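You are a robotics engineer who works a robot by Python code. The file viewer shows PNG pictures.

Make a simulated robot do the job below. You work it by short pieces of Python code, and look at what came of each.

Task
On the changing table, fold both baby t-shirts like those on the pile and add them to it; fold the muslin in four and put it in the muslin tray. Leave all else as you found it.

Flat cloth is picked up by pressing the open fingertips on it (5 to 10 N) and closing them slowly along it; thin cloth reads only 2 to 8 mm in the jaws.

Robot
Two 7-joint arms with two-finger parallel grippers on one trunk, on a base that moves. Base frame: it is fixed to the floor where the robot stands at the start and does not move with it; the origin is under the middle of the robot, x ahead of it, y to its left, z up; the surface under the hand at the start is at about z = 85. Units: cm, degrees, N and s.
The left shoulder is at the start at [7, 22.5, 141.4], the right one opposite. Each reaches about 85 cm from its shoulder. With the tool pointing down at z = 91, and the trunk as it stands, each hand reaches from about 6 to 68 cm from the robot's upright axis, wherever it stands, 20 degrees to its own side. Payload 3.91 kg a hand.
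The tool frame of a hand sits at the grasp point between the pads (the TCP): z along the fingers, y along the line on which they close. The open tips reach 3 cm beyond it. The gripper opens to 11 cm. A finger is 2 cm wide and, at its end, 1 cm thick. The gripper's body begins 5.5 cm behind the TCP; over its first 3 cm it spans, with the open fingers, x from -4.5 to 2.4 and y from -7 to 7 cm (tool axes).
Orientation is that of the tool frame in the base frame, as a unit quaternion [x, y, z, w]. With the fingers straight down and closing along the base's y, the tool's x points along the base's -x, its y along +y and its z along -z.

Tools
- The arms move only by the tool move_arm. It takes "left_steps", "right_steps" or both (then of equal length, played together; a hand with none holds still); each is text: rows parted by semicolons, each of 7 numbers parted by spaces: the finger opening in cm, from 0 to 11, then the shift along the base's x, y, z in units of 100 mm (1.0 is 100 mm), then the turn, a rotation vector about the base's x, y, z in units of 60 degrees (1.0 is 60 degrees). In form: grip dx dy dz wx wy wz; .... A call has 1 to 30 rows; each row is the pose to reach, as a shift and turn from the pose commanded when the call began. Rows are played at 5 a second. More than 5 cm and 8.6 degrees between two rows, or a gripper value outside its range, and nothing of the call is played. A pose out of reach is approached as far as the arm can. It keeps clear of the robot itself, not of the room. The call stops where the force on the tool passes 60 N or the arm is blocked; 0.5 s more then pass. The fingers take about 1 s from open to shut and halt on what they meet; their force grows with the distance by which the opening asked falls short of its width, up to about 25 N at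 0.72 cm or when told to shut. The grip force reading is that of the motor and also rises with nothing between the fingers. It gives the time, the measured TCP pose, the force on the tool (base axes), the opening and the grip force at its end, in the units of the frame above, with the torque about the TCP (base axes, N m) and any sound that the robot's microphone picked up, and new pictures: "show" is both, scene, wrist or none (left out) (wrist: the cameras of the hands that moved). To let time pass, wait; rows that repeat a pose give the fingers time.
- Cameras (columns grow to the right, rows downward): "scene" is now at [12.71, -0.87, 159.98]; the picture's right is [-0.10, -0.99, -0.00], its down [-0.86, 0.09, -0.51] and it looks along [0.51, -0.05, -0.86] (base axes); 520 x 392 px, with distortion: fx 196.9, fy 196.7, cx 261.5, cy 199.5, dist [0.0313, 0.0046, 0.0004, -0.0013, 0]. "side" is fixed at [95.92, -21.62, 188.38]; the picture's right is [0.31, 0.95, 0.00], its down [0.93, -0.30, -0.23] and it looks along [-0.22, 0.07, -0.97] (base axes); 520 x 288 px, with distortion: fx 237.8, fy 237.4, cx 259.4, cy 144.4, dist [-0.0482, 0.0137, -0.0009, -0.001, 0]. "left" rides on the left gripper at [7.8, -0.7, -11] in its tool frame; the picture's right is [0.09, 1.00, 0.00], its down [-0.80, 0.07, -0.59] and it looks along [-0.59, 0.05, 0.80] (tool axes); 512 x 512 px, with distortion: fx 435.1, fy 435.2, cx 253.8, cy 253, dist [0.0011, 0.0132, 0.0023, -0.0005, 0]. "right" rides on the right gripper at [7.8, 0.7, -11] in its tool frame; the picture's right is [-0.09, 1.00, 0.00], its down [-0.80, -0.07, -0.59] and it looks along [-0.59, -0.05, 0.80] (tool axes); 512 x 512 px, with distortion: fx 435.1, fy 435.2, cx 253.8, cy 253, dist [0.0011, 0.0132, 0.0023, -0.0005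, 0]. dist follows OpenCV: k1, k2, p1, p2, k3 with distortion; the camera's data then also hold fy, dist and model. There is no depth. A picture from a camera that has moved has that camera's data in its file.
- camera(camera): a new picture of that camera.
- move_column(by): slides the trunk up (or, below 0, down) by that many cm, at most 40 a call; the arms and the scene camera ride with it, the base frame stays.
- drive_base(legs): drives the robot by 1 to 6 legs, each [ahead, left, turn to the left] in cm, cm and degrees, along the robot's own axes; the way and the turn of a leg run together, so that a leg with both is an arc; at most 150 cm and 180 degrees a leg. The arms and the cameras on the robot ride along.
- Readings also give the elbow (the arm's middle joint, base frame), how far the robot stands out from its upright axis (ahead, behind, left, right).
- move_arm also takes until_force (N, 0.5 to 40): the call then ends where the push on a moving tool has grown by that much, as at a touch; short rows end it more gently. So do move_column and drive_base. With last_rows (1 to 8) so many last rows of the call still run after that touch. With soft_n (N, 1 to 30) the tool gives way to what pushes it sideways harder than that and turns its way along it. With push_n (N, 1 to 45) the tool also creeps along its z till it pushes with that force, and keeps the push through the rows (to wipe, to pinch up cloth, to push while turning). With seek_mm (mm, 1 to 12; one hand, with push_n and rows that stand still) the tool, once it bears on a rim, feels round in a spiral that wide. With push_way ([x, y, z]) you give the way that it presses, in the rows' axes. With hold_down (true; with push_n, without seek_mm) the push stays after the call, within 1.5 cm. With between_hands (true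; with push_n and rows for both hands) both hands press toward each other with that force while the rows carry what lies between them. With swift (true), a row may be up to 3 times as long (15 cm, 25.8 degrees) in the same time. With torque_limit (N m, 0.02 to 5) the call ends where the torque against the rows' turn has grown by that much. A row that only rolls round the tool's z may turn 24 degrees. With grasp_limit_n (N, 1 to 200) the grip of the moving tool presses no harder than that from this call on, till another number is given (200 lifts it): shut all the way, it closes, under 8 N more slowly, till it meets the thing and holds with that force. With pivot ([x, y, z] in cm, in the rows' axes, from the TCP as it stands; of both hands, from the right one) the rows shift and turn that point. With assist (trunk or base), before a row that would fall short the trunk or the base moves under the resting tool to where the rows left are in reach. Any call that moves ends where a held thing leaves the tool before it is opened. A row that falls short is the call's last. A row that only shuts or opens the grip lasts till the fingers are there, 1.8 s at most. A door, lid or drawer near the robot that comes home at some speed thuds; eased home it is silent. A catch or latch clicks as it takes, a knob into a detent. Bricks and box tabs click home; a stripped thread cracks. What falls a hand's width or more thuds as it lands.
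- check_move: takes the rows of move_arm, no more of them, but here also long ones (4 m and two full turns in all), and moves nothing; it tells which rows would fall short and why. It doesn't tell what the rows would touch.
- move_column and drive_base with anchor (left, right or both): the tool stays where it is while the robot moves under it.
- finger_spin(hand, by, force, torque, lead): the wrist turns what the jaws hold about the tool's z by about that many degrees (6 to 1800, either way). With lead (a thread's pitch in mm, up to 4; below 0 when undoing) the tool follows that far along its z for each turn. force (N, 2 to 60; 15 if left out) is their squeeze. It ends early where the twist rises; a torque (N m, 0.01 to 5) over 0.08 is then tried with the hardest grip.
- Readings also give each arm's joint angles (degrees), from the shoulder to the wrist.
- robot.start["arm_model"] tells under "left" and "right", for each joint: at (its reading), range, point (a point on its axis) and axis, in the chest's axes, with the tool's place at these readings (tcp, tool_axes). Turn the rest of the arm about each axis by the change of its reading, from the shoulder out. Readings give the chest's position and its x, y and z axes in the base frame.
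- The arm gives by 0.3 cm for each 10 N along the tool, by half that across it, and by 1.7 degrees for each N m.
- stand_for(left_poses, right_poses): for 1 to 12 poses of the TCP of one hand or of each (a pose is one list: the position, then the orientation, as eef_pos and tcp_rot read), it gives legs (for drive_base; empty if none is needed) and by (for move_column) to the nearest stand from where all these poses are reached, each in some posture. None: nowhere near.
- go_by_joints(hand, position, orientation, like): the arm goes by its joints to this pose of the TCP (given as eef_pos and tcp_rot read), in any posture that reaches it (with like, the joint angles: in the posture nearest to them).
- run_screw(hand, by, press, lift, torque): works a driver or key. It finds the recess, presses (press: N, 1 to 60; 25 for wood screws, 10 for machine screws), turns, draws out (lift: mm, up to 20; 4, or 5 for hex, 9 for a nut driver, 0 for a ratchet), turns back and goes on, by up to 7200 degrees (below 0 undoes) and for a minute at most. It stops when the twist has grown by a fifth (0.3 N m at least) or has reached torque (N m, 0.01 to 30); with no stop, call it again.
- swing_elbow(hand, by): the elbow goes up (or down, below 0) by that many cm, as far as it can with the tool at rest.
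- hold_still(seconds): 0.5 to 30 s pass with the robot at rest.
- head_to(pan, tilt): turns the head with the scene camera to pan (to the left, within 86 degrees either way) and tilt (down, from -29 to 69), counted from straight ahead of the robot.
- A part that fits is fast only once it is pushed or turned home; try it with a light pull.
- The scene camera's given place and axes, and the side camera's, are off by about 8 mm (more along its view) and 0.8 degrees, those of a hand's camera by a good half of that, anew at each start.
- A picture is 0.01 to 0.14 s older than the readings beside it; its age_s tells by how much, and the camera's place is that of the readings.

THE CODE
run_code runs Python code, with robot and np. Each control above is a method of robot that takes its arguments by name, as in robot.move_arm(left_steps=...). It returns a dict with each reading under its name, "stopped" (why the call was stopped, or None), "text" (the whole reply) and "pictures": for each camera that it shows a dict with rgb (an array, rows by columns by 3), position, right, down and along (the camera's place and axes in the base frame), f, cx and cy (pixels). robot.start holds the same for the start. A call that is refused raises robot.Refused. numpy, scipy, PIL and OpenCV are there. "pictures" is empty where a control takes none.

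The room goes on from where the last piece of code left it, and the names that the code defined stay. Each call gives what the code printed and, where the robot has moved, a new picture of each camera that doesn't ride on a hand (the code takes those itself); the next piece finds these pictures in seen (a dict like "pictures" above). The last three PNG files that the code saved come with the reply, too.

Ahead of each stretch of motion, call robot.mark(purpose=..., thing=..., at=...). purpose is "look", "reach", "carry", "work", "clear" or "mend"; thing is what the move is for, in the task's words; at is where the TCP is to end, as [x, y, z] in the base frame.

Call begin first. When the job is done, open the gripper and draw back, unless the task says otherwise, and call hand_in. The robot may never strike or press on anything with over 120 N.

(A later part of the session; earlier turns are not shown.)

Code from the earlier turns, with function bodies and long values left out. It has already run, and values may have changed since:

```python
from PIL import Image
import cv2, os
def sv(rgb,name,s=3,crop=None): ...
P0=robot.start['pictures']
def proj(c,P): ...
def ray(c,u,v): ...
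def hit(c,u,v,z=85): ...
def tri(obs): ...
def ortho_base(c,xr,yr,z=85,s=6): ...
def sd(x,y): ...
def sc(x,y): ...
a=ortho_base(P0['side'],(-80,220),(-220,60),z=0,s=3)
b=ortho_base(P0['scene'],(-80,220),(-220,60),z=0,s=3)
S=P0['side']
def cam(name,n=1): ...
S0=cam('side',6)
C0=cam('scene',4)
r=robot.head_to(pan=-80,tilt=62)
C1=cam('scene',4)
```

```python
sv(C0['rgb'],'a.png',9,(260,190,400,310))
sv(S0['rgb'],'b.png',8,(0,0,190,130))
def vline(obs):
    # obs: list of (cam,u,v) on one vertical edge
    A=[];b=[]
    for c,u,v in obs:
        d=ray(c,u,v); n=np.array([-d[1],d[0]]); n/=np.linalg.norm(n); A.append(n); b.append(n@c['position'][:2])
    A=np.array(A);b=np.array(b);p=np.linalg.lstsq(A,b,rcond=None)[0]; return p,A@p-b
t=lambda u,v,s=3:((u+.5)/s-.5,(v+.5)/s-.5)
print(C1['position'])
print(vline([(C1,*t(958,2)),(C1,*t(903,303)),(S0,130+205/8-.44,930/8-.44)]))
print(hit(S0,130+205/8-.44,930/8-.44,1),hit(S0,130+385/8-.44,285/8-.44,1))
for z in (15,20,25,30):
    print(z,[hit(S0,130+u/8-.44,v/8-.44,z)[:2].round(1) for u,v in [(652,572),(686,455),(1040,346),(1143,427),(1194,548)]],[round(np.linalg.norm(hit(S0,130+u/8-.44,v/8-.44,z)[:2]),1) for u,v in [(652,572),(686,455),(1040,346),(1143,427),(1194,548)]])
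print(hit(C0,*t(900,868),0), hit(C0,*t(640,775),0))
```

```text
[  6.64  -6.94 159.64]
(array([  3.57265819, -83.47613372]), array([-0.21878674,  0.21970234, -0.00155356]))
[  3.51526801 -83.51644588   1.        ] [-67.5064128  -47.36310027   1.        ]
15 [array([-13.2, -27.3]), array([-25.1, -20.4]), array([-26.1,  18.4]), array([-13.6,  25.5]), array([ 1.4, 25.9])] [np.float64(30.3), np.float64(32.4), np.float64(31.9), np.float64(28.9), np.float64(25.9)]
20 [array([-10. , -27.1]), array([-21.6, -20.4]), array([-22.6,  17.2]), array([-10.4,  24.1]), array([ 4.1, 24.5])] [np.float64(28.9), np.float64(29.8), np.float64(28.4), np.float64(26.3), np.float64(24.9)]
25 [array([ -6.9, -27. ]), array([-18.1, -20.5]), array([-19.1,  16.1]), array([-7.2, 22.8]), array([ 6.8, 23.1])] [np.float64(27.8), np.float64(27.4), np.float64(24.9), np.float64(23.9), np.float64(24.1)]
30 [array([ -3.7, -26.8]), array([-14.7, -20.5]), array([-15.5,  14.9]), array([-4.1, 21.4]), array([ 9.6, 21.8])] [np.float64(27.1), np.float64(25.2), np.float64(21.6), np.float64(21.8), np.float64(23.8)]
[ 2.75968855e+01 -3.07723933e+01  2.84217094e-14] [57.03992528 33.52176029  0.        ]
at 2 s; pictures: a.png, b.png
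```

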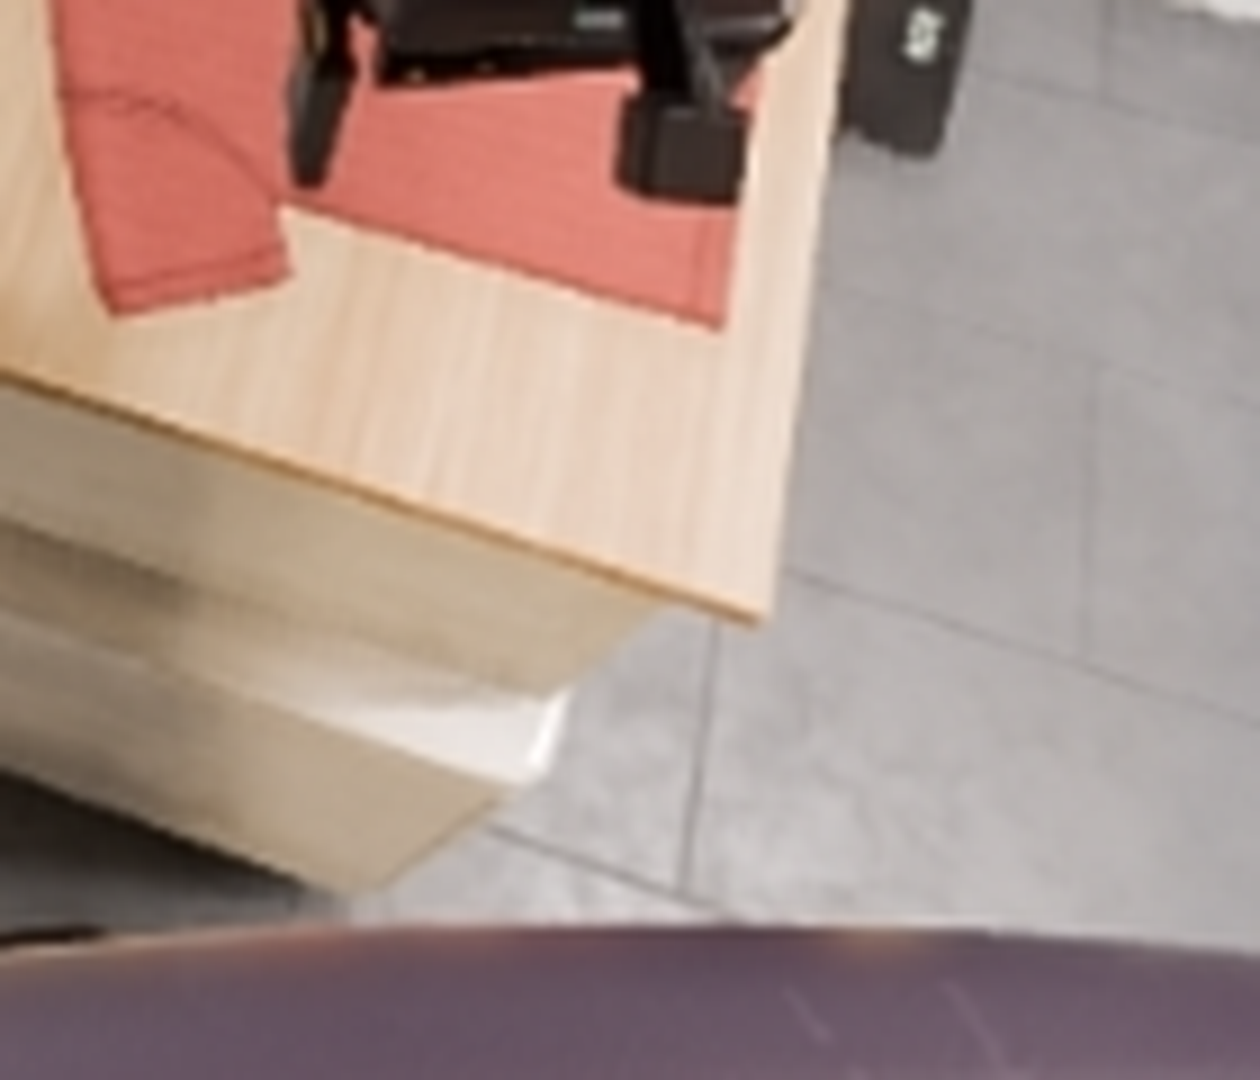

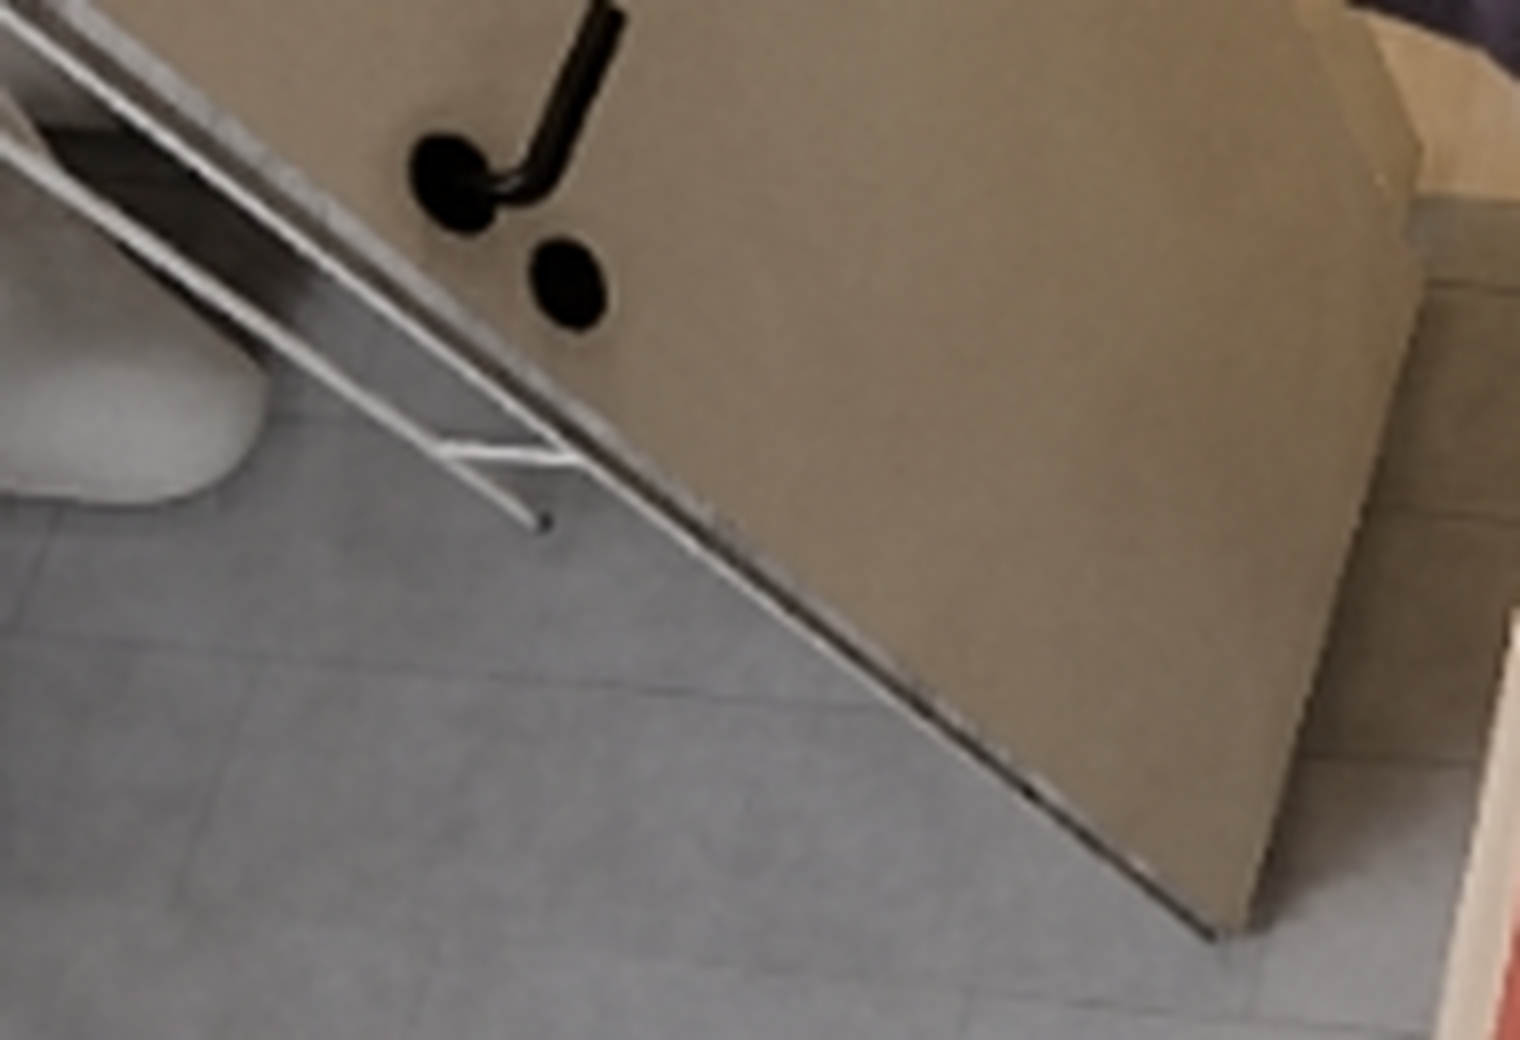

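```python
R0=cam('right',3); L0=cam('left',3)
def zoom(c,name,box,s,pts=None,grid=10):
    x0,y0,x1,y1=box
    im=cv2.resize(np.ascontiguousarray(c['rgb'][y0:y1,x0:x1]),None,fx=s,fy=s,interpolation=cv2.INTER_CUBIC)
    if grid:
        for x in range((x0//grid+1)*grid,x1,grid):
            X=int((x-x0+.5)*s); cv2.line(im,(X,0),(X,8),(255,255,0),1); cv2.putText(im,str(x),(X-12,20),0,0.4,(0,0,255),1)
        for y in range((y0//grid+1)*grid,y1,grid):
            Y=int((y-y0+.5)*s); cv2.line(im,(0,Y),(8,Y),(255,255,0),1); cv2.putText(im,str(y),(10,Y+4),0,0.4,(0,0,255),1)
    if pts is not None:
        for p in pts:
            cv2.drawMarker(im,(int((p[0]-x0+.5)*s),int((p[1]-y0+.5)*s)),(0,255,0),cv2.MARKER_CROSS,12,1)
    if name: Image.fromarray(im).save(name)
    return im
zoom(S0,'a.png',(140,60,360,288),6)
zoom(C0,'b.png',(160,70,460,300),5)
Image.fromarray(np.hstack([zoom(L0,None,(0,0,512,350),2,grid=50)[:, :900],zoom(R0,None,(0,0,512,350),2,grid=50)])).save('c.png')
```

```text
at 2 s; pictures: a.png, b.png, c.png
```

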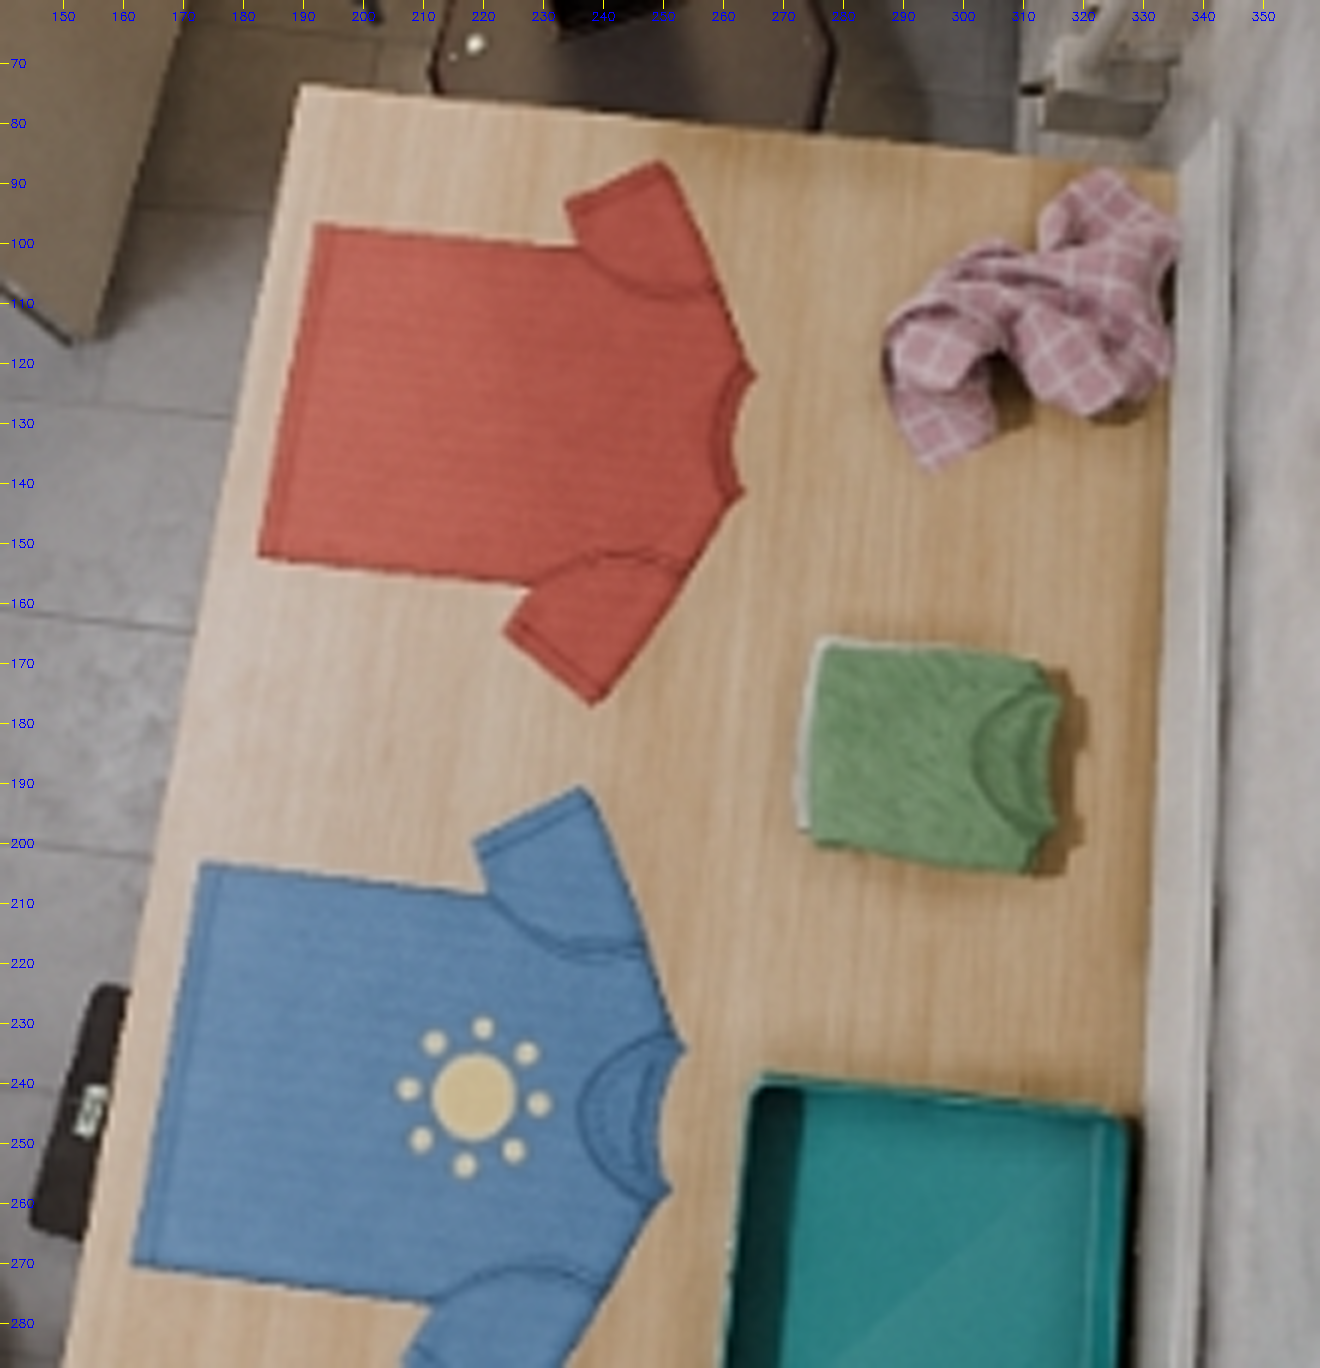

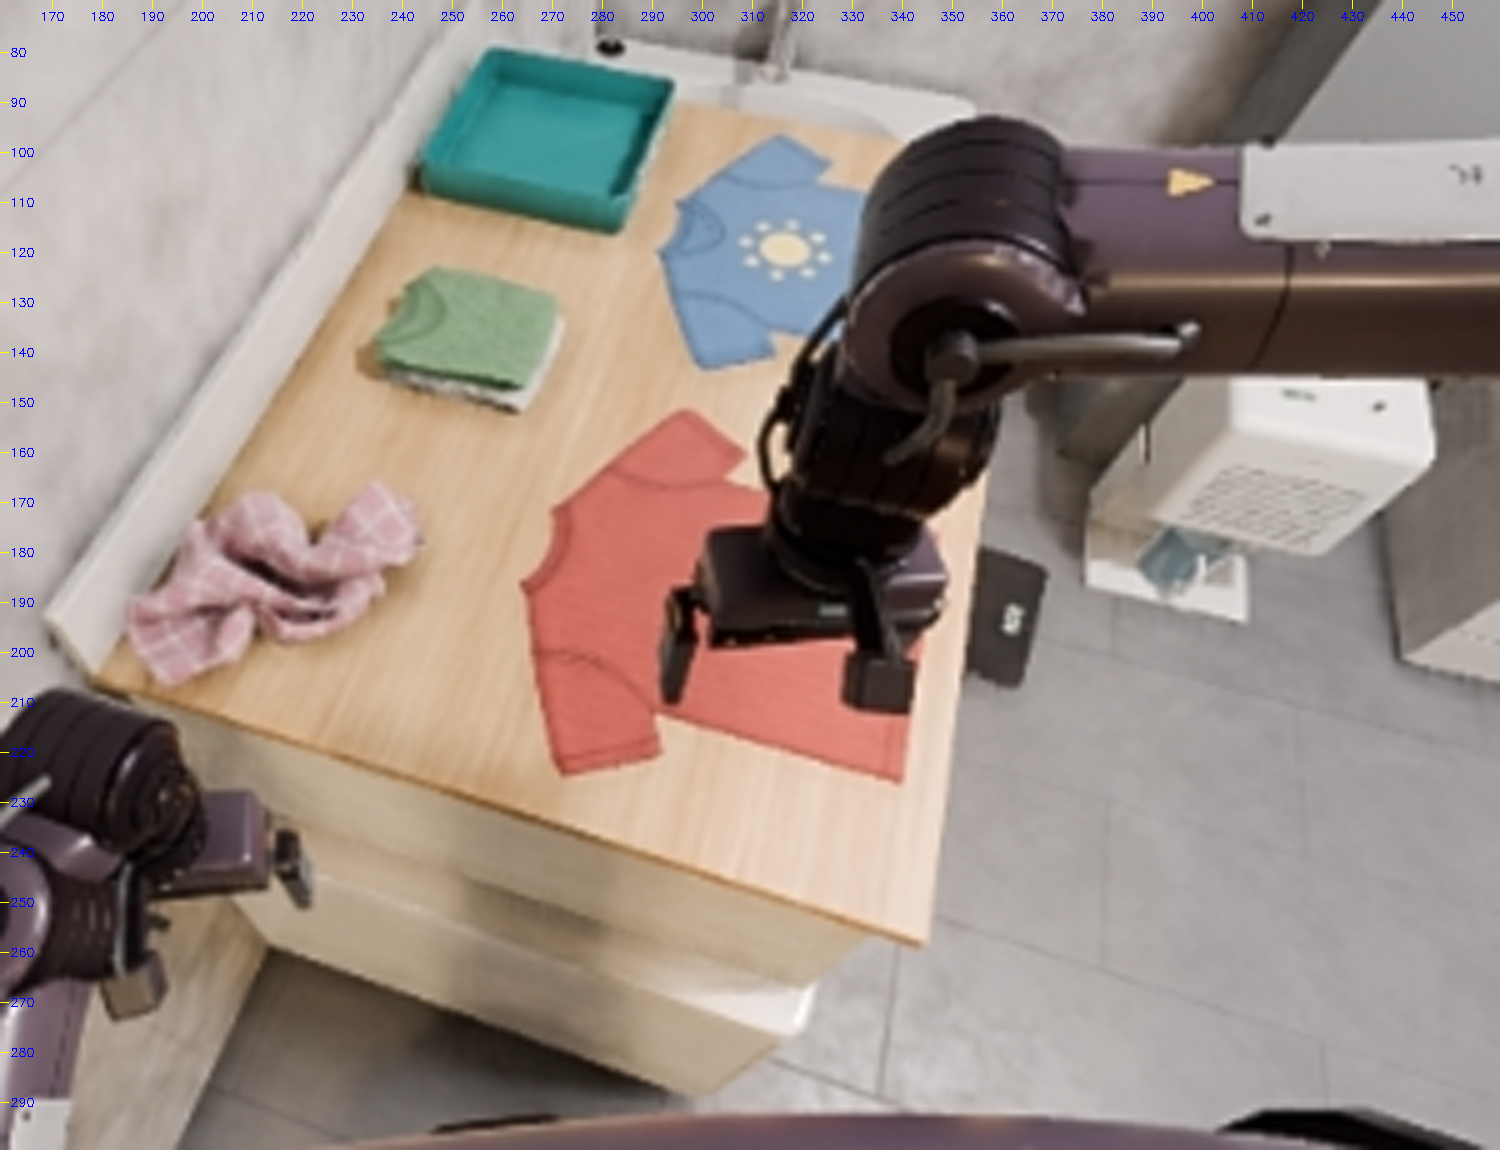

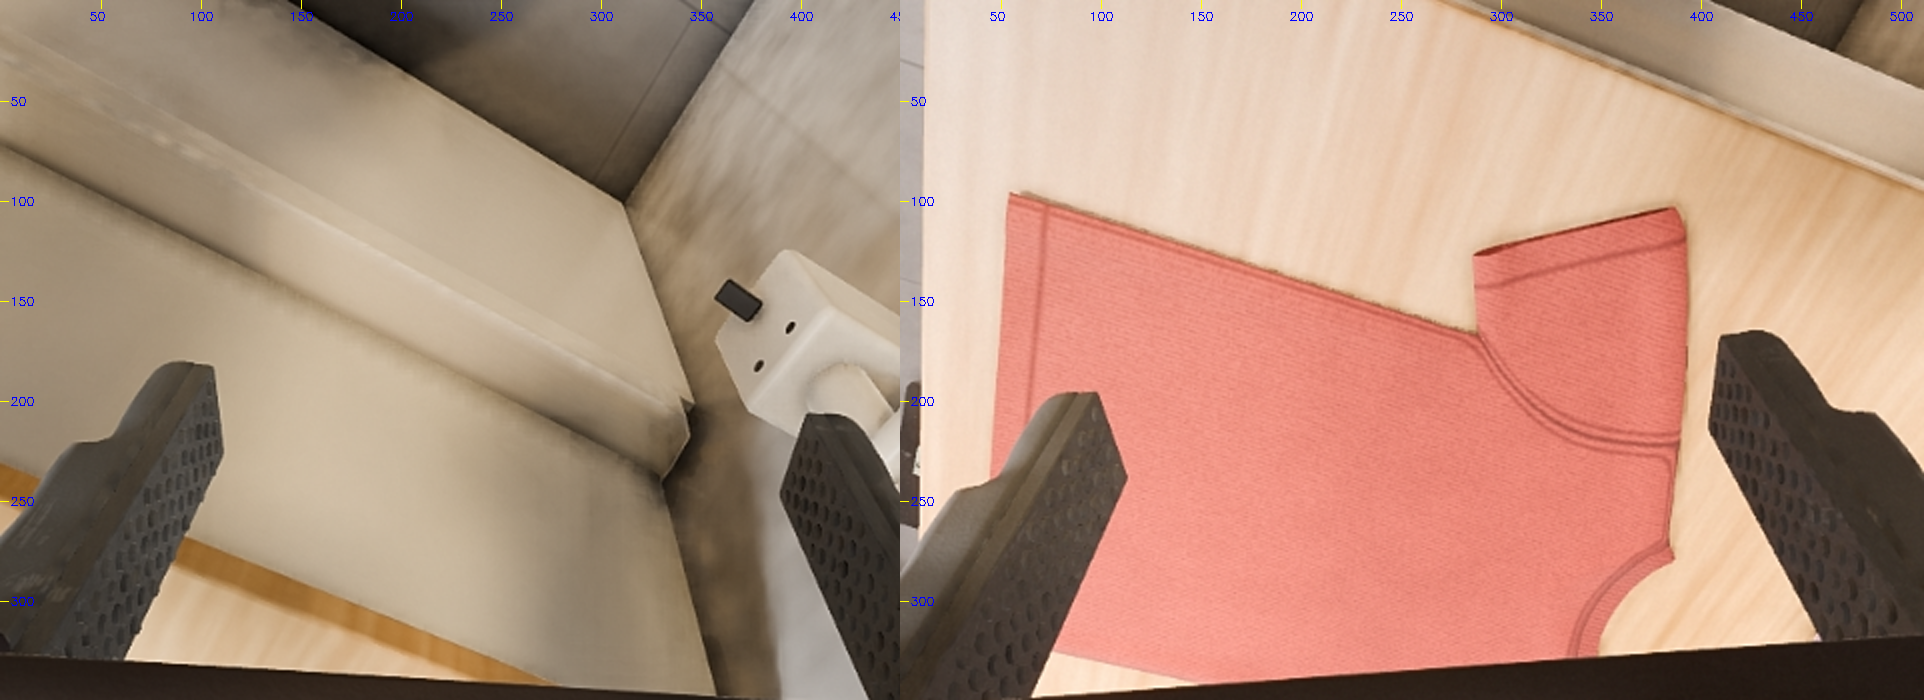

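```python
from scipy.optimize import least_squares
from scipy.spatial.transform import Rotation as Rot
s_=lambda x,y:(140+(x+.5)/6-.5,60+(y+.5)/6-.5)
c_=lambda x,y:(160+(x+.5)/5-.5,70+(y+.5)/5-.5)
l_=lambda x,y:((x+.5)/2-.5,(y+.5)/2-.5)
r_=lambda x,y:((x-900+.5)/2-.5,(y+.5)/2-.5)
s3=lambda x,y:t(x,y)
s8=lambda x,y:(130+(x+.5)/8-.5,(y+.5)/8-.5)
def corr(c,e):
    # e: 3 shift (cam axes), 3 rot (cam axes, deg)
    A=np.array([c['right'],c['down'],c['along']]).T
    U,_,Vt=np.linalg.svd(A);A=U@Vt
    B=A@Rot.from_rotvec(np.radians(e[3:6])).as_matrix()
    d=dict(c); d['position']=c['position']+A@e[:3]; d['right'],d['down'],d['along']=B.T; return d
cams={'S':(S0,'side'),'C0':(C0,'scene'),'C1':(C1,'scene'),'R':(R0,'right'),'L':(L0,'left')}
pts={ # name:(kind, obs)
'hem':('sh',{'S':s_(315,224),'C0':c_(902,783),'R':r_(1009,193)}),
'slo':('sh',{'S':s_(662,158),'C0':c_(563,777),'R':r_(1678,207)}),
'sli':('sh',{'S':s_(564,202),'C0':c_(662,755),'R':r_(1473,254)}),
'pit':('sh',{'S':s_(579,247),'C0':c_(655,711),'R':r_(1477,333)}),
'nk':('sh',{'S':s_(758,376),'C0':c_(520,585),'R':r_(1674,559)}),
'nk2':('sh',{'S':s_(747,493),'C0':c_(552,509)}),
'slo2':('sh',{'S':s_(595,708),'C0':c_(688,408)}),
'sli2':('sh',{'S':s_(502,632),'C0':c_(746,454),'C1':None}),
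'bslo':('sh',{'S':s_(583,785),'C0':c_(702,370)}),
'bsli':('sh',{'S':s_(472,842),'C0':c_(775,357)}),
'sun':('sh',{'S':s_(474,1097),'C0':c_(785,249)}),
'bnk':('sh',{'S':s_(687,1050),'C0':c_(657,255)}),
'hem2':('sh',{'S':s_(257,555),'C1':s3(443,540)}),
'bhem':('sh',{'S':s_(132,1265),'C1':s3(343,470)}),
'tc':('tb',{'S':s_(301,85),'C0':c_(926,940)}),
'wm':('fl',{'S':s3(200,757),'C0':c_(1400,660)}),
'disp':('fr',{'S':s_(90,1110),'C0':c_(1013,618),'C1':s3(545,516)}),
'tubw':('fl',{'C0':c_(270,946),'L':l_(626,203)}),
}
names=list(pts); cn=['side','scene','right','left']
base_obs=[((652,572),-105),((686,455),-135),((1040,346),135),((1143,427),105),((1194,548),75)]
def unpack(x):
    E={n:x[6*i:6*i+6] for i,n in enumerate(cn)}; k=24
    zt,Rb,zb=x[k:k+3]; P=x[k+3:].reshape(-1,3); return E,zt,Rb,zb,P
def res(x):
    E,zt,Rb,zb,P=unpack(x); r=[]
    cc={k:corr(c,E[n]) for k,(c,n) in cams.items()}
    for n in cn:
        sg=(.5,.5) if n in('side','scene') else (.3,.3)
        r+=list(E[n][:3]/np.array([sg[0],sg[0],sg[0]*1.5]))+list(E[n][3:]/sg[1])
    for n,p in zip(names,P):
        kind,obs=pts[n]
        for k,uv in obs.items():
            if uv is None: continue
            r+=list((proj(cc[k],p)-uv)/(1.5 if k in 'RL' else .5))
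        if kind=='sh': r.append((p[2]-zt-.3)/.15)
        if kind=='tb': r.append((p[2]-zt)/.1)
        if kind=='fl': r.append((p[2])/.7)
    for uv,a in base_obs:
        p=np.array([-.09+Rb*np.cos(np.radians(a)),-.14+Rb*np.sin(np.radians(a)),zb]); r+=list((proj(cc['S'],p)-s8(*uv))/1.0)
    r.append((zt-85)/1); return np.array(r)
P_init=[tri([(cams[k][0],*uv) for k,uv in pts[n][1].items() if uv is not None])[0] for n in names]
x0=np.r_[np.zeros(24),85,26,25,np.ravel(P_init)]
sol=least_squares(res,x0,loss='soft_l1'); E,zt,Rb,zb,P=unpack(sol.x)
print({k:v.round(2) for k,v in E.items()},zt,Rb,zb); print(np.round(res(sol.x),1))
for n,p in zip(names,P): print(n,p.round(1))
Sc=corr(S0,E['side']);Cc=corr(C0,E['scene']);C1c=corr(C1,E['scene'])
door=hit(Sc,*s8(205,930),1); tub=hit(Cc,*c_(703,1101),0)
print('door',door,vline([(C1c,*t(958,2)),(C1c,*t(903,303)),(Sc,*s8(205,930))]),hit(Sc,*s8(385,285),1),'tub',tub,np.linalg.norm((door-tub)[:2]))
print(hit(Sc,*s_(301,85),zt),hit(Sc,*s_(62,1366),zt),hit(Sc,*s_(1176,172),zt),hit(Sc,*s_(1143,1110),zt))
```

```text
{'side': array([ 0.05,  0.09, -0.16, -0.01,  0.47,  0.27]), 'scene': array([ 0.55, -0.05, -0.46,  0.03, -0.53, -0.04]), 'right': array([ 0.05, -0.11, -0.  ,  0.05, -0.03,  0.17]), 'left': array([ 0.1 , -0.12, -0.12,  0.39,  0.27,  0.04])} 84.44915657673344 26.05554251761646 24.10724215574047
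[  0.1   0.2  -0.2  -0.    0.9   0.5   1.1  -0.1  -0.6   0.1  -1.1  -0.1
   0.2  -0.4  -0.    0.2  -0.1   0.6   0.3  -0.4  -0.3   1.3   0.9   0.1
  -0.1   0.1   0.1  -0.7   0.1  -0.4   0.    0.3  -0.   -0.1  -0.1  -0.2
  -0.1   0.1  -0.2   0.2   0.3  -0.5   0.3  -0.3  -0.   -0.4  -0.3  -0.
   0.7   0.2   0.7  -0.2   0.7  -0.6   0.1  -0.   -0.4   0.2  -0.2  -0.1
   0.1  -0.1   0.    0.   -0.3   0.1  -0.4   0.1   0.1   0.5   0.6   0.4
   1.3   0.4  -0.2   0.4  -0.4   0.7   0.3   0.5  -0.    0.7  -0.   -0.
   0.    0.4  -0.1   1.3   0.3  -0.3  -0.2  -0.3  -0.5  -0.2   0.    0.8
   0.7   0.6   0.5  -0.2  -1.5 -64.1 -44.3  -1.5  -0.   -0.7   0.1  -0.4
  -0.2   0.1   0.3   0.1   0.4   0.3  -0.2  -0.    0.3  -0.8   0.2   1.9
   0.4  -0.7   0.4  -0.5   0.   -0.1   0.1   0.   -0.4   0.4   0.5   0.4
   0.2  -0.2  -0.4  -0.6]
hem [ 41.4 -36.1  84.8]
slo [44.6 -8.4 84.8]
sli [ 45.8 -17.   84.7]
pit [ 49.7 -17.   84.7]
nk [64.1 -6.9 84.7]
nk2 [ 72.7 -10.9  84.8]
slo2 [ 84.4 -26.5  84.8]
sli2 [ 77.2 -31.2  84.8]
bslo [ 89.5 -29.   84.8]
bsli [ 90.8 -37.5  84.7]
sun [107.4 -42.3  84.8]
bnk [108.9 -27.5  84.7]
hem2 [ 66.  -46.9  84.8]
bhem [110.3 -67.4  84.5]
tc [ 28.8 -34.1  84.4]
wm [  88.2 -170.6    0.2]
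disp [ 103.  -104.     3.3]
tubw [56.6 34.   0. ]
door [  3.91295883 -81.55118583   1.        ] (array([  3.74778983, -81.65824591]), array([-0.10079322,  0.10098249, -0.00033141])) [-66.75806195 -45.03661817   1.        ] tub [ 27.17022214 -30.3331807    0.        ] 56.251083069742116
[ 29.00411007 -34.14235496  84.44915658] [115.30756513 -73.53235196  84.44915658] [58.33074915 30.36027944 84.44915658] [122.96201544   1.10880464  84.44915658]
at 2 s; pictures: none, as the robot has not moved
```

```python
TH=np.radians(-24.53); U=np.array([np.cos(TH),np.sin(TH),0]); V=np.array([-np.sin(TH),np.cos(TH),0]); Z=np.array([0,0,1.])
M=np.array([U,V,Z]).T
def W(u,v,z=0): return M@np.array([u,v,z],float)
def Rm(p): return M.T@np.asarray(p,float)
ZT=84.5
st=dict(robot.start)
def upd(r,pr=False):
    global st
    st.update({k:v for k,v in r.items() if k not in('pictures',)})
    if pr: show()
    return r
def basepose():
    x,y,h=st['robot x, y, heading']; p=Rm([x,y,0]); return p[0],p[1],h-np.degrees(TH)
def show():
    print('t',st['time_s'],'stopped',st['stopped'],'base uvh',np.round(basepose(),1),'chest z',st['chest position'][2],'out',st['stands out'])
    for h in('left','right'):
        print(h,'uvz',Rm(st[h+'_eef_pos']).round(2),'w',st[h+'_grip_width'],'ff',st[h+'_finger_force'],'F',Rm(st[h+'_force']).round(1),'elb',Rm(st[h+'_elbow']).round(0),'q',np.round(st[h+'_joint angles']).astype(int).tolist())
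def leg(frm,to):
    # room poses (u,v,heading in room frame), constant twist
    a=np.radians(frm[2]); d=np.array(to[:2])-np.array(frm[:2]); d=np.array([np.cos(a)*d[0]+np.sin(a)*d[1],-np.sin(a)*d[0]+np.cos(a)*d[1]])
    th=np.radians(to[2]-frm[2])
    if abs(th)>1e-4:
        A=np.array([[np.sin(th),-(1-np.cos(th))],[1-np.cos(th),np.sin(th)]])/th; d=np.linalg.solve(A,d)
    return [round(float(d[0]),2),round(float(d[1]),2),round(float(np.degrees(th)),2)]
def side(n=3): return corr(cam('side',n),E['side'])
def scene(n=2): return corr(cam('scene',n),E['scene'])
def ortho(c,ur,vr,z=ZT+.3,s=10,grid=5,pts=None):
    us=np.arange(ur[0],ur[1],1/s); vs=np.arange(vr[1],vr[0],-1/s)
    Uu,Vv=np.meshgrid(us,vs)
    Pw=Uu[...,None]*U+Vv[...,None]*V+z*Z
    uv=proj(c,Pw).astype(np.float32)
    im=cv2.remap(c['rgb'],uv[...,0],uv[...,1],cv2.INTER_CUBIC)
    if grid:
        ov=im.copy()
        for x in range(int(np.ceil(ur[0]/grid))*grid,int(ur[1]),grid):
            r=int(round((x-ur[0])*s)); cv2.line(ov,(r,0),(r,im.shape[0]),(255,255,0),1)
        for y in range(int(np.ceil(vr[0]/grid))*grid,int(vr[1]),grid):
            r=int(round((vr[1]-y)*s)); cv2.line(ov,(0,r),(im.shape[1],r),(255,255,0),1)
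        im=cv2.addWeighted(ov,.35,im,.65,0)
        for x in range(int(np.ceil(ur[0]/grid))*grid,int(ur[1]),grid):
            cv2.putText(im,str(x),(int((x-ur[0])*s)+1,11),0,0.4,(0,0,200),1)
        for y in range(int(np.ceil(vr[0]/grid))*grid,int(vr[1]),grid):
            cv2.putText(im,str(y),(0,int((vr[1]-y)*s)-2),0,0.4,(0,0,200),1)
    if pts is not None:
        for p in pts: cv2.drawMarker(im,(int((p[0]-ur[0])*s),int((vr[1]-p[1])*s)),(0,255,0),cv2.MARKER_CROSS,12,1)
    return im
def save(im,n): Image.fromarray(im).save(n)
save(ortho(Sc,(35,150),(-25,58),s=13),'a.png')
print(Rm(door),Rm(tub),[Rm(hit(Sc,*s_(*p),2)).round(1) for p in [(100,985),(30,1225)]],Rm(hit(C1c,*t(527,488),2)),Rm(hit(C1c,*t(474,527),2)))
print([Rm(hit(C1c,*t(*p),149)).round(1) for p in [(650,510),(1400,610)]],[hit(C1c,*t(*p),149).round(1) for p in [(650,510),(1400,610)]])
lg=leg(basepose(),(6,-39,90)); print(lg)
robot.mark(purpose='reach',thing='red baby t-shirt',at=W(55,0,100).round(1).tolist())
r=upd(robot.drive_base(legs=[lg]),1); print(r['text'])
```

```text
[ 37.41736736 -72.56616138   1.        ] [ 37.31136265 -16.31517819   0.        ] [array([122.4, -53.9,   2. ]), array([151.2, -57.1,   2. ])] [152.04212487 -57.80304008   2.        ] [154.23860453 -37.03821713   2.        ]
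[array([ 15.7,  -8.7, 149. ]), array([  1.4, -15.4, 149. ])] [array([ 10.7, -14.4, 149. ]), array([ -5.1, -14.6, 149. ])]
[-31.07, -27.54, 65.47]
t 5.3 stopped None base uvh [  6.5 -39.4  90.3] chest z 141.36 out [45.0, 26.0, 28.0, 52.0]
left uvz [-10.04  -5.53  98.06] w 10.99 ff 0.1 F [ 0.3 -3.  -0.9] elb [-14. -41. 113.] q [-20, -3, -4, 121, -22, -101, 25]
right uvz [ 25.81   1.08 110.67] w 10.99 ff 0.1 F [ 0.7 -1.3  1.6] elb [ 51. -11. 144.] q [100, 50, -110, 119, -76, 0, 158]
time_s: 5.3
left_eef_pos: [-11.43, -0.86, 98.06]
left_tcp_rot: [-0.544, 0.839, -0.001, -0.002]
left_force: [-1.0, -2.8, -0.9]
left_moment: [0.47, 0.0, -0.09]
left_grip_width: 10.99
left_finger_force: 0.1
left_joint angles: [-20.5, -2.9, -4.1, 120.6, -22.3, -101.2, 24.7]
left_elbow: [-29.8, -31.5, 112.6]
right_eef_pos: [23.93, -9.73, 110.67]
right_tcp_rot: [-0.544, 0.839, 0.0, -0.001]
right_force: [0.1, -1.5, 1.6]
right_moment: [0.2, -0.02, -0.09]
right_grip_width: 10.99
right_finger_force: 0.1
right_joint angles: [100.1, 49.9, -110.4, 119.1, -75.7, -0.4, 158.0]
right_elbow: [41.5, -31.4, 144.3]
trunk travel left (down, up): [-90.9, 3.1]
robot x, y, heading: [-10.43, -38.53, 65.8]
stands out: [45.0, 26.0, 28.0, 52.0]
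chest position: [-9.86, -37.99, 141.36]
chest axes: [[0.4083, 0.9128, -0.0037], [-0.9129, 0.4083, 0.0001], [0.0016, 0.0033, 1.0]]
head pan, tilt: [-80.1, 62.0]
cut short: leg 1
at 5 s; pictures: scene, side, a.png
```

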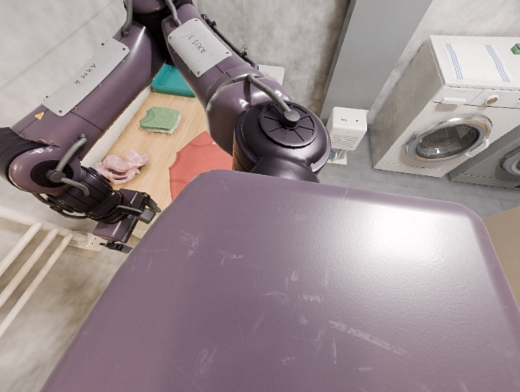

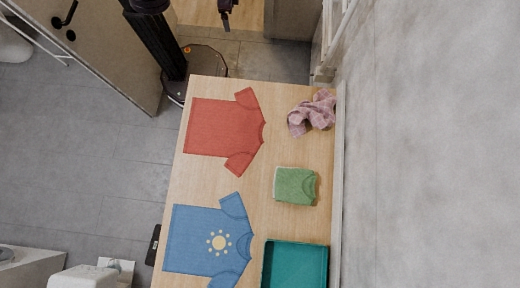

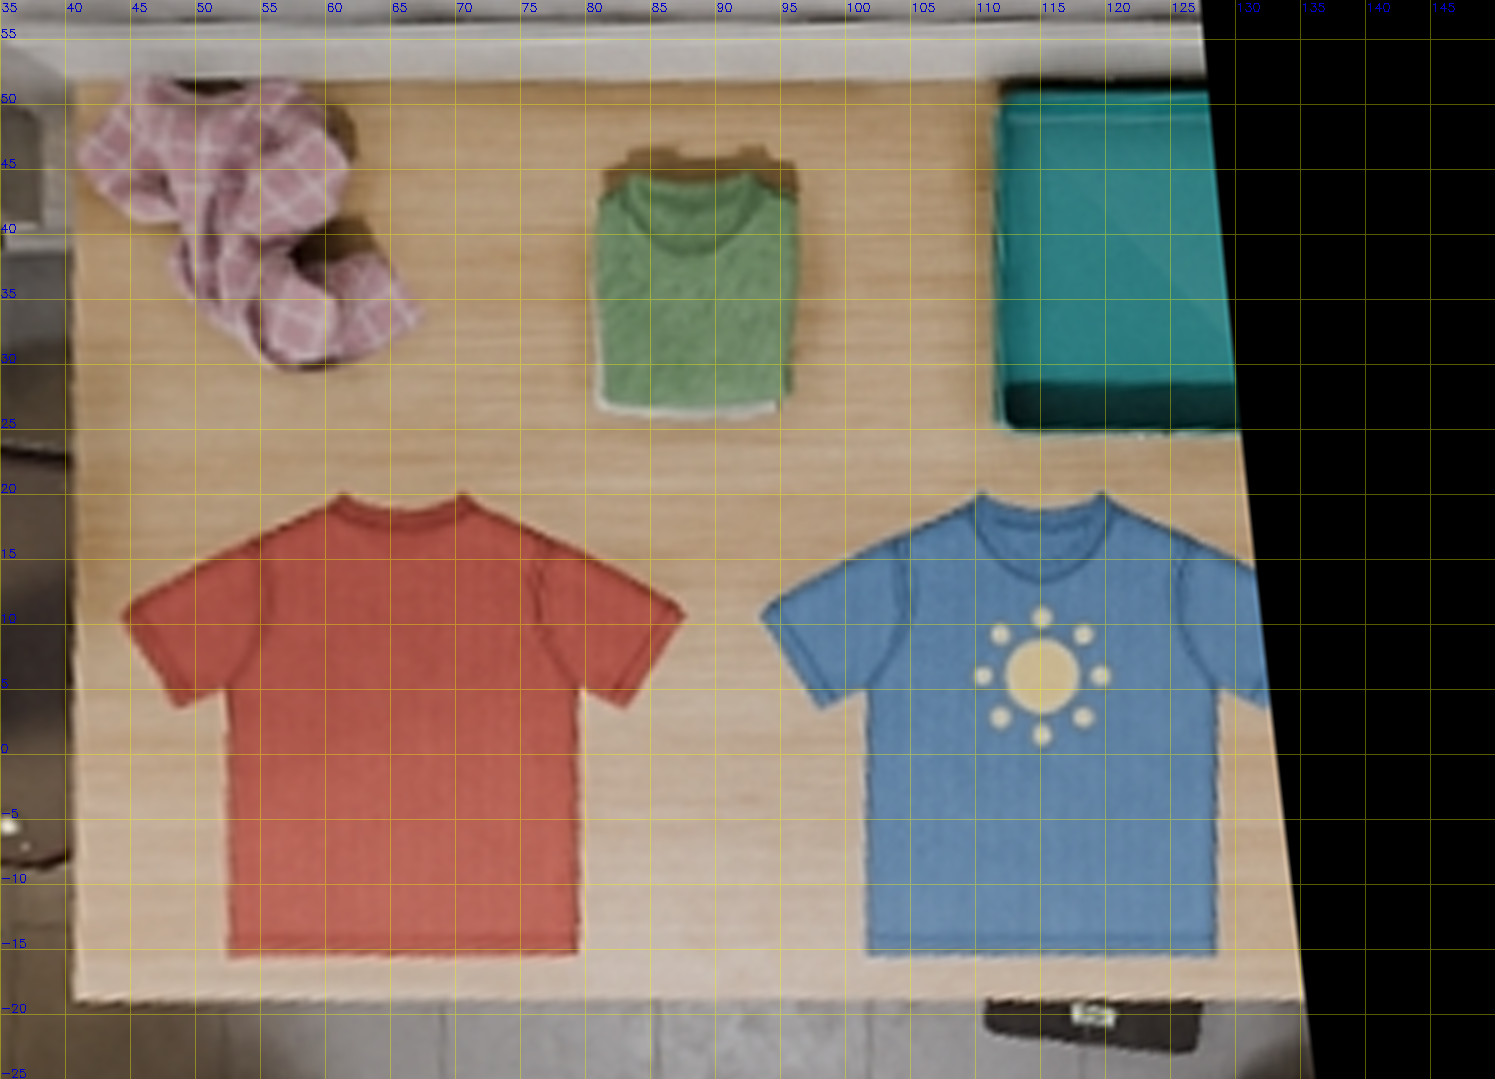

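```python
S1=side(4)
def basepoly(u,v,h,z=24.1,R=26.05):
    return [W(u+R*np.cos(np.radians(h+15+30*k)),v+R*np.sin(np.radians(h+15+30*k)),z) for k in range(12)]
u,v,h=basepose()
pp=list(proj(S1,np.array(basepoly(u,v,h))))+list(proj(S1,np.array([W(37.4,-72.6,24),W(37.4,-72.6,1),W(10,-71.3,24)])))
zoom(S1,'a.png',(110,0,260,130),9,pts=pp)
```

```text
at 5 s; pictures: a.png
```

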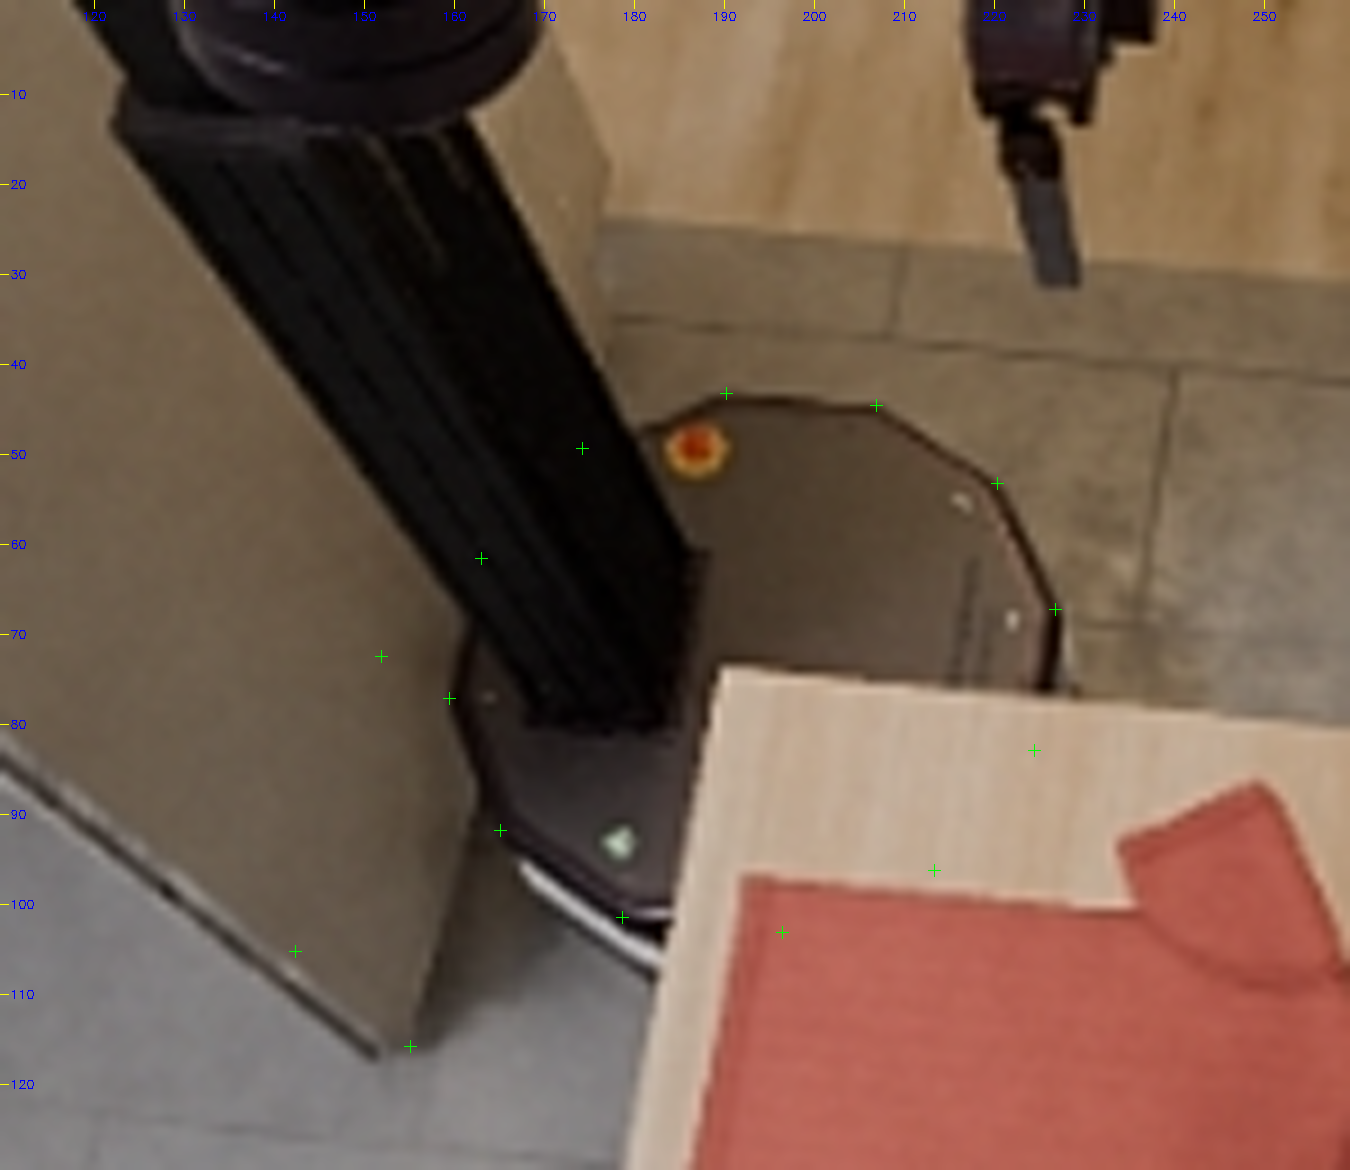

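```python
for p in [(167.7,79.7),(184,81),(188,61)]: print(Rm(hit(S1,*p,24.1)).round(1))
def hitv(c,u,v,vv):
    d=Rm(ray(c,u,v)); o=Rm(c['position']); return o+d*(vv-o[1])/d[1]
def hitu(c,u,v,uu):
    d=Rm(ray(c,u,v)); o=Rm(c['position']); return o+d*(uu-o[0])/d[0]
ros=hitv(S1,452/8-.44,183/8-.44,-71.8); print('rose',ros, 'lever',Rm(hit(S1,548/8-.44,195/8-.44,ros[2])),Rm(hit(S1,625/8-.44,15/8-.44,ros[2])))
for p in [(121.7,13.5),(126,8),(118,0),(130,3)]: print(hitu(S1,*p,13.5).round(1))
zoom(S1,'a.png',(0,0,260,130),6)
```

```text
[ 14.9 -57.7  24.1]
[ 14.7 -45.1  24.1]
[ -2.6 -45.1  24.1]
rose [ 33.73366821 -71.8        105.46836064] lever [ 33.98067987 -66.4206918  105.46836064] [ 22.41255842 -65.74082699 105.46836064]
[ 13.5 -57.4  89.6]
[ 13.5 -53.   93.6]
[ 13.5 -54.3  98.3]
[ 13.5 -49.1  97. ]
at 5 s; pictures: a.png
```

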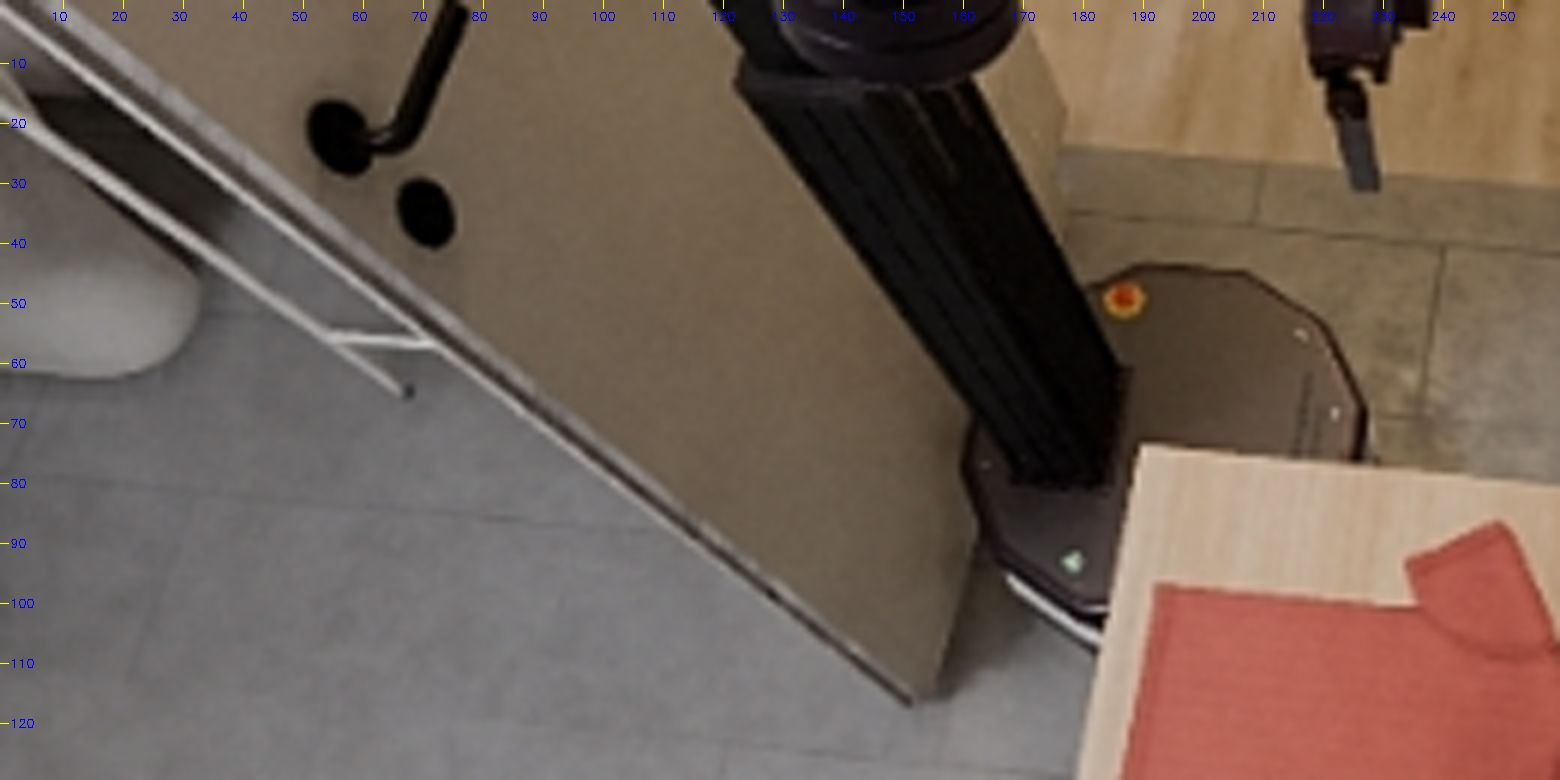

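```python
robot.mark(purpose='reach',thing='red baby t-shirt',at=W(85,-4.5,110.7).round(1).tolist())
r=upd(robot.drive_base(legs=[leg(basepose(),(21,-44.1,90))]),1); print(r['text'].splitlines()[-1])
u,v,h=basepose()
if r['stopped'] is None and abs(v+44.1)<0.8:
    r=upd(robot.drive_base(legs=[leg(basepose(),(66,-45.0,90))]),1); print(r['text'].splitlines()[-1])
    r=upd(robot.head_to(pan=0,tilt=58))
```

```text
t 7.3 stopped None base uvh [ 21.9 -44.   90.2] chest z 141.36 out [45.0, 26.0, 28.0, 52.0]
left uvz [  5.14 -10.39  98.14] w 10.99 ff 0.0 F [ 0.2 -0.5  0.7] elb [  1. -46. 113.] q [-21, -3, -4, 121, -22, -101, 25]
right uvz [ 41.05  -3.99 110.71] w 10.99 ff 0.1 F [-0.4 -0.1  1.7] elb [ 66. -16. 144.] q [100, 50, -110, 119, -76, 0, 158]
head pan, tilt: [-80.1, 62.0]
t 10.5 stopped None base uvh [ 64.9 -45.3  89.9] chest z 141.36 out [45.0, 26.0, 28.0, 51.0]
left uvz [ 48.7  -11.41  98.08] w 10.99 ff 0.0 F [ 1.7 -0.1  1.8] elb [ 45. -47. 113.] q [-21, -3, -4, 121, -22, -101, 25]
right uvz [ 84.63  -5.14 110.75] w 10.99 ff 0.0 F [ 1.8 -0.6  1.7] elb [110. -18. 144.] q [100, 50, -110, 119, -76, 0, 158]
head pan, tilt: [-80.1, 62.0]
at 12 s; pictures: scene, side
```

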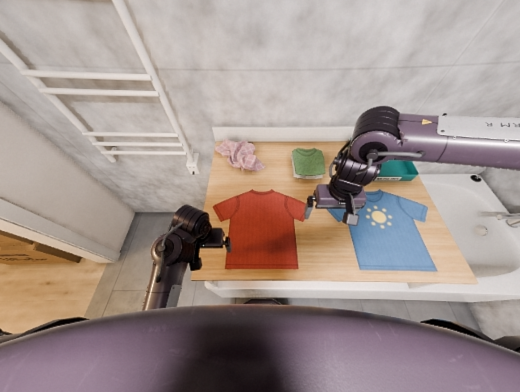

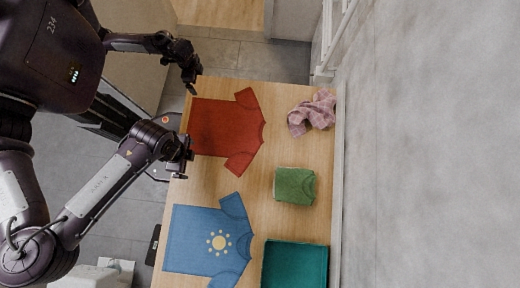

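```python
C2=scene(5); S2=side(3)
def wrist(h,n=2): return corr(cam(h,n),E[h])
R2=wrist('right'); L2=wrist('left')
zoom(C2,'a.png',(195,120,345,200),10)
save(np.hstack([L2['rgb'][::-1,::-1],R2['rgb'][::-1,::-1]]),'b.png')
save(ortho(C2,(35,150),(-25,58),s=13),'c.png')
```

```text
at 12 s; pictures: a.png, b.png, c.png
```

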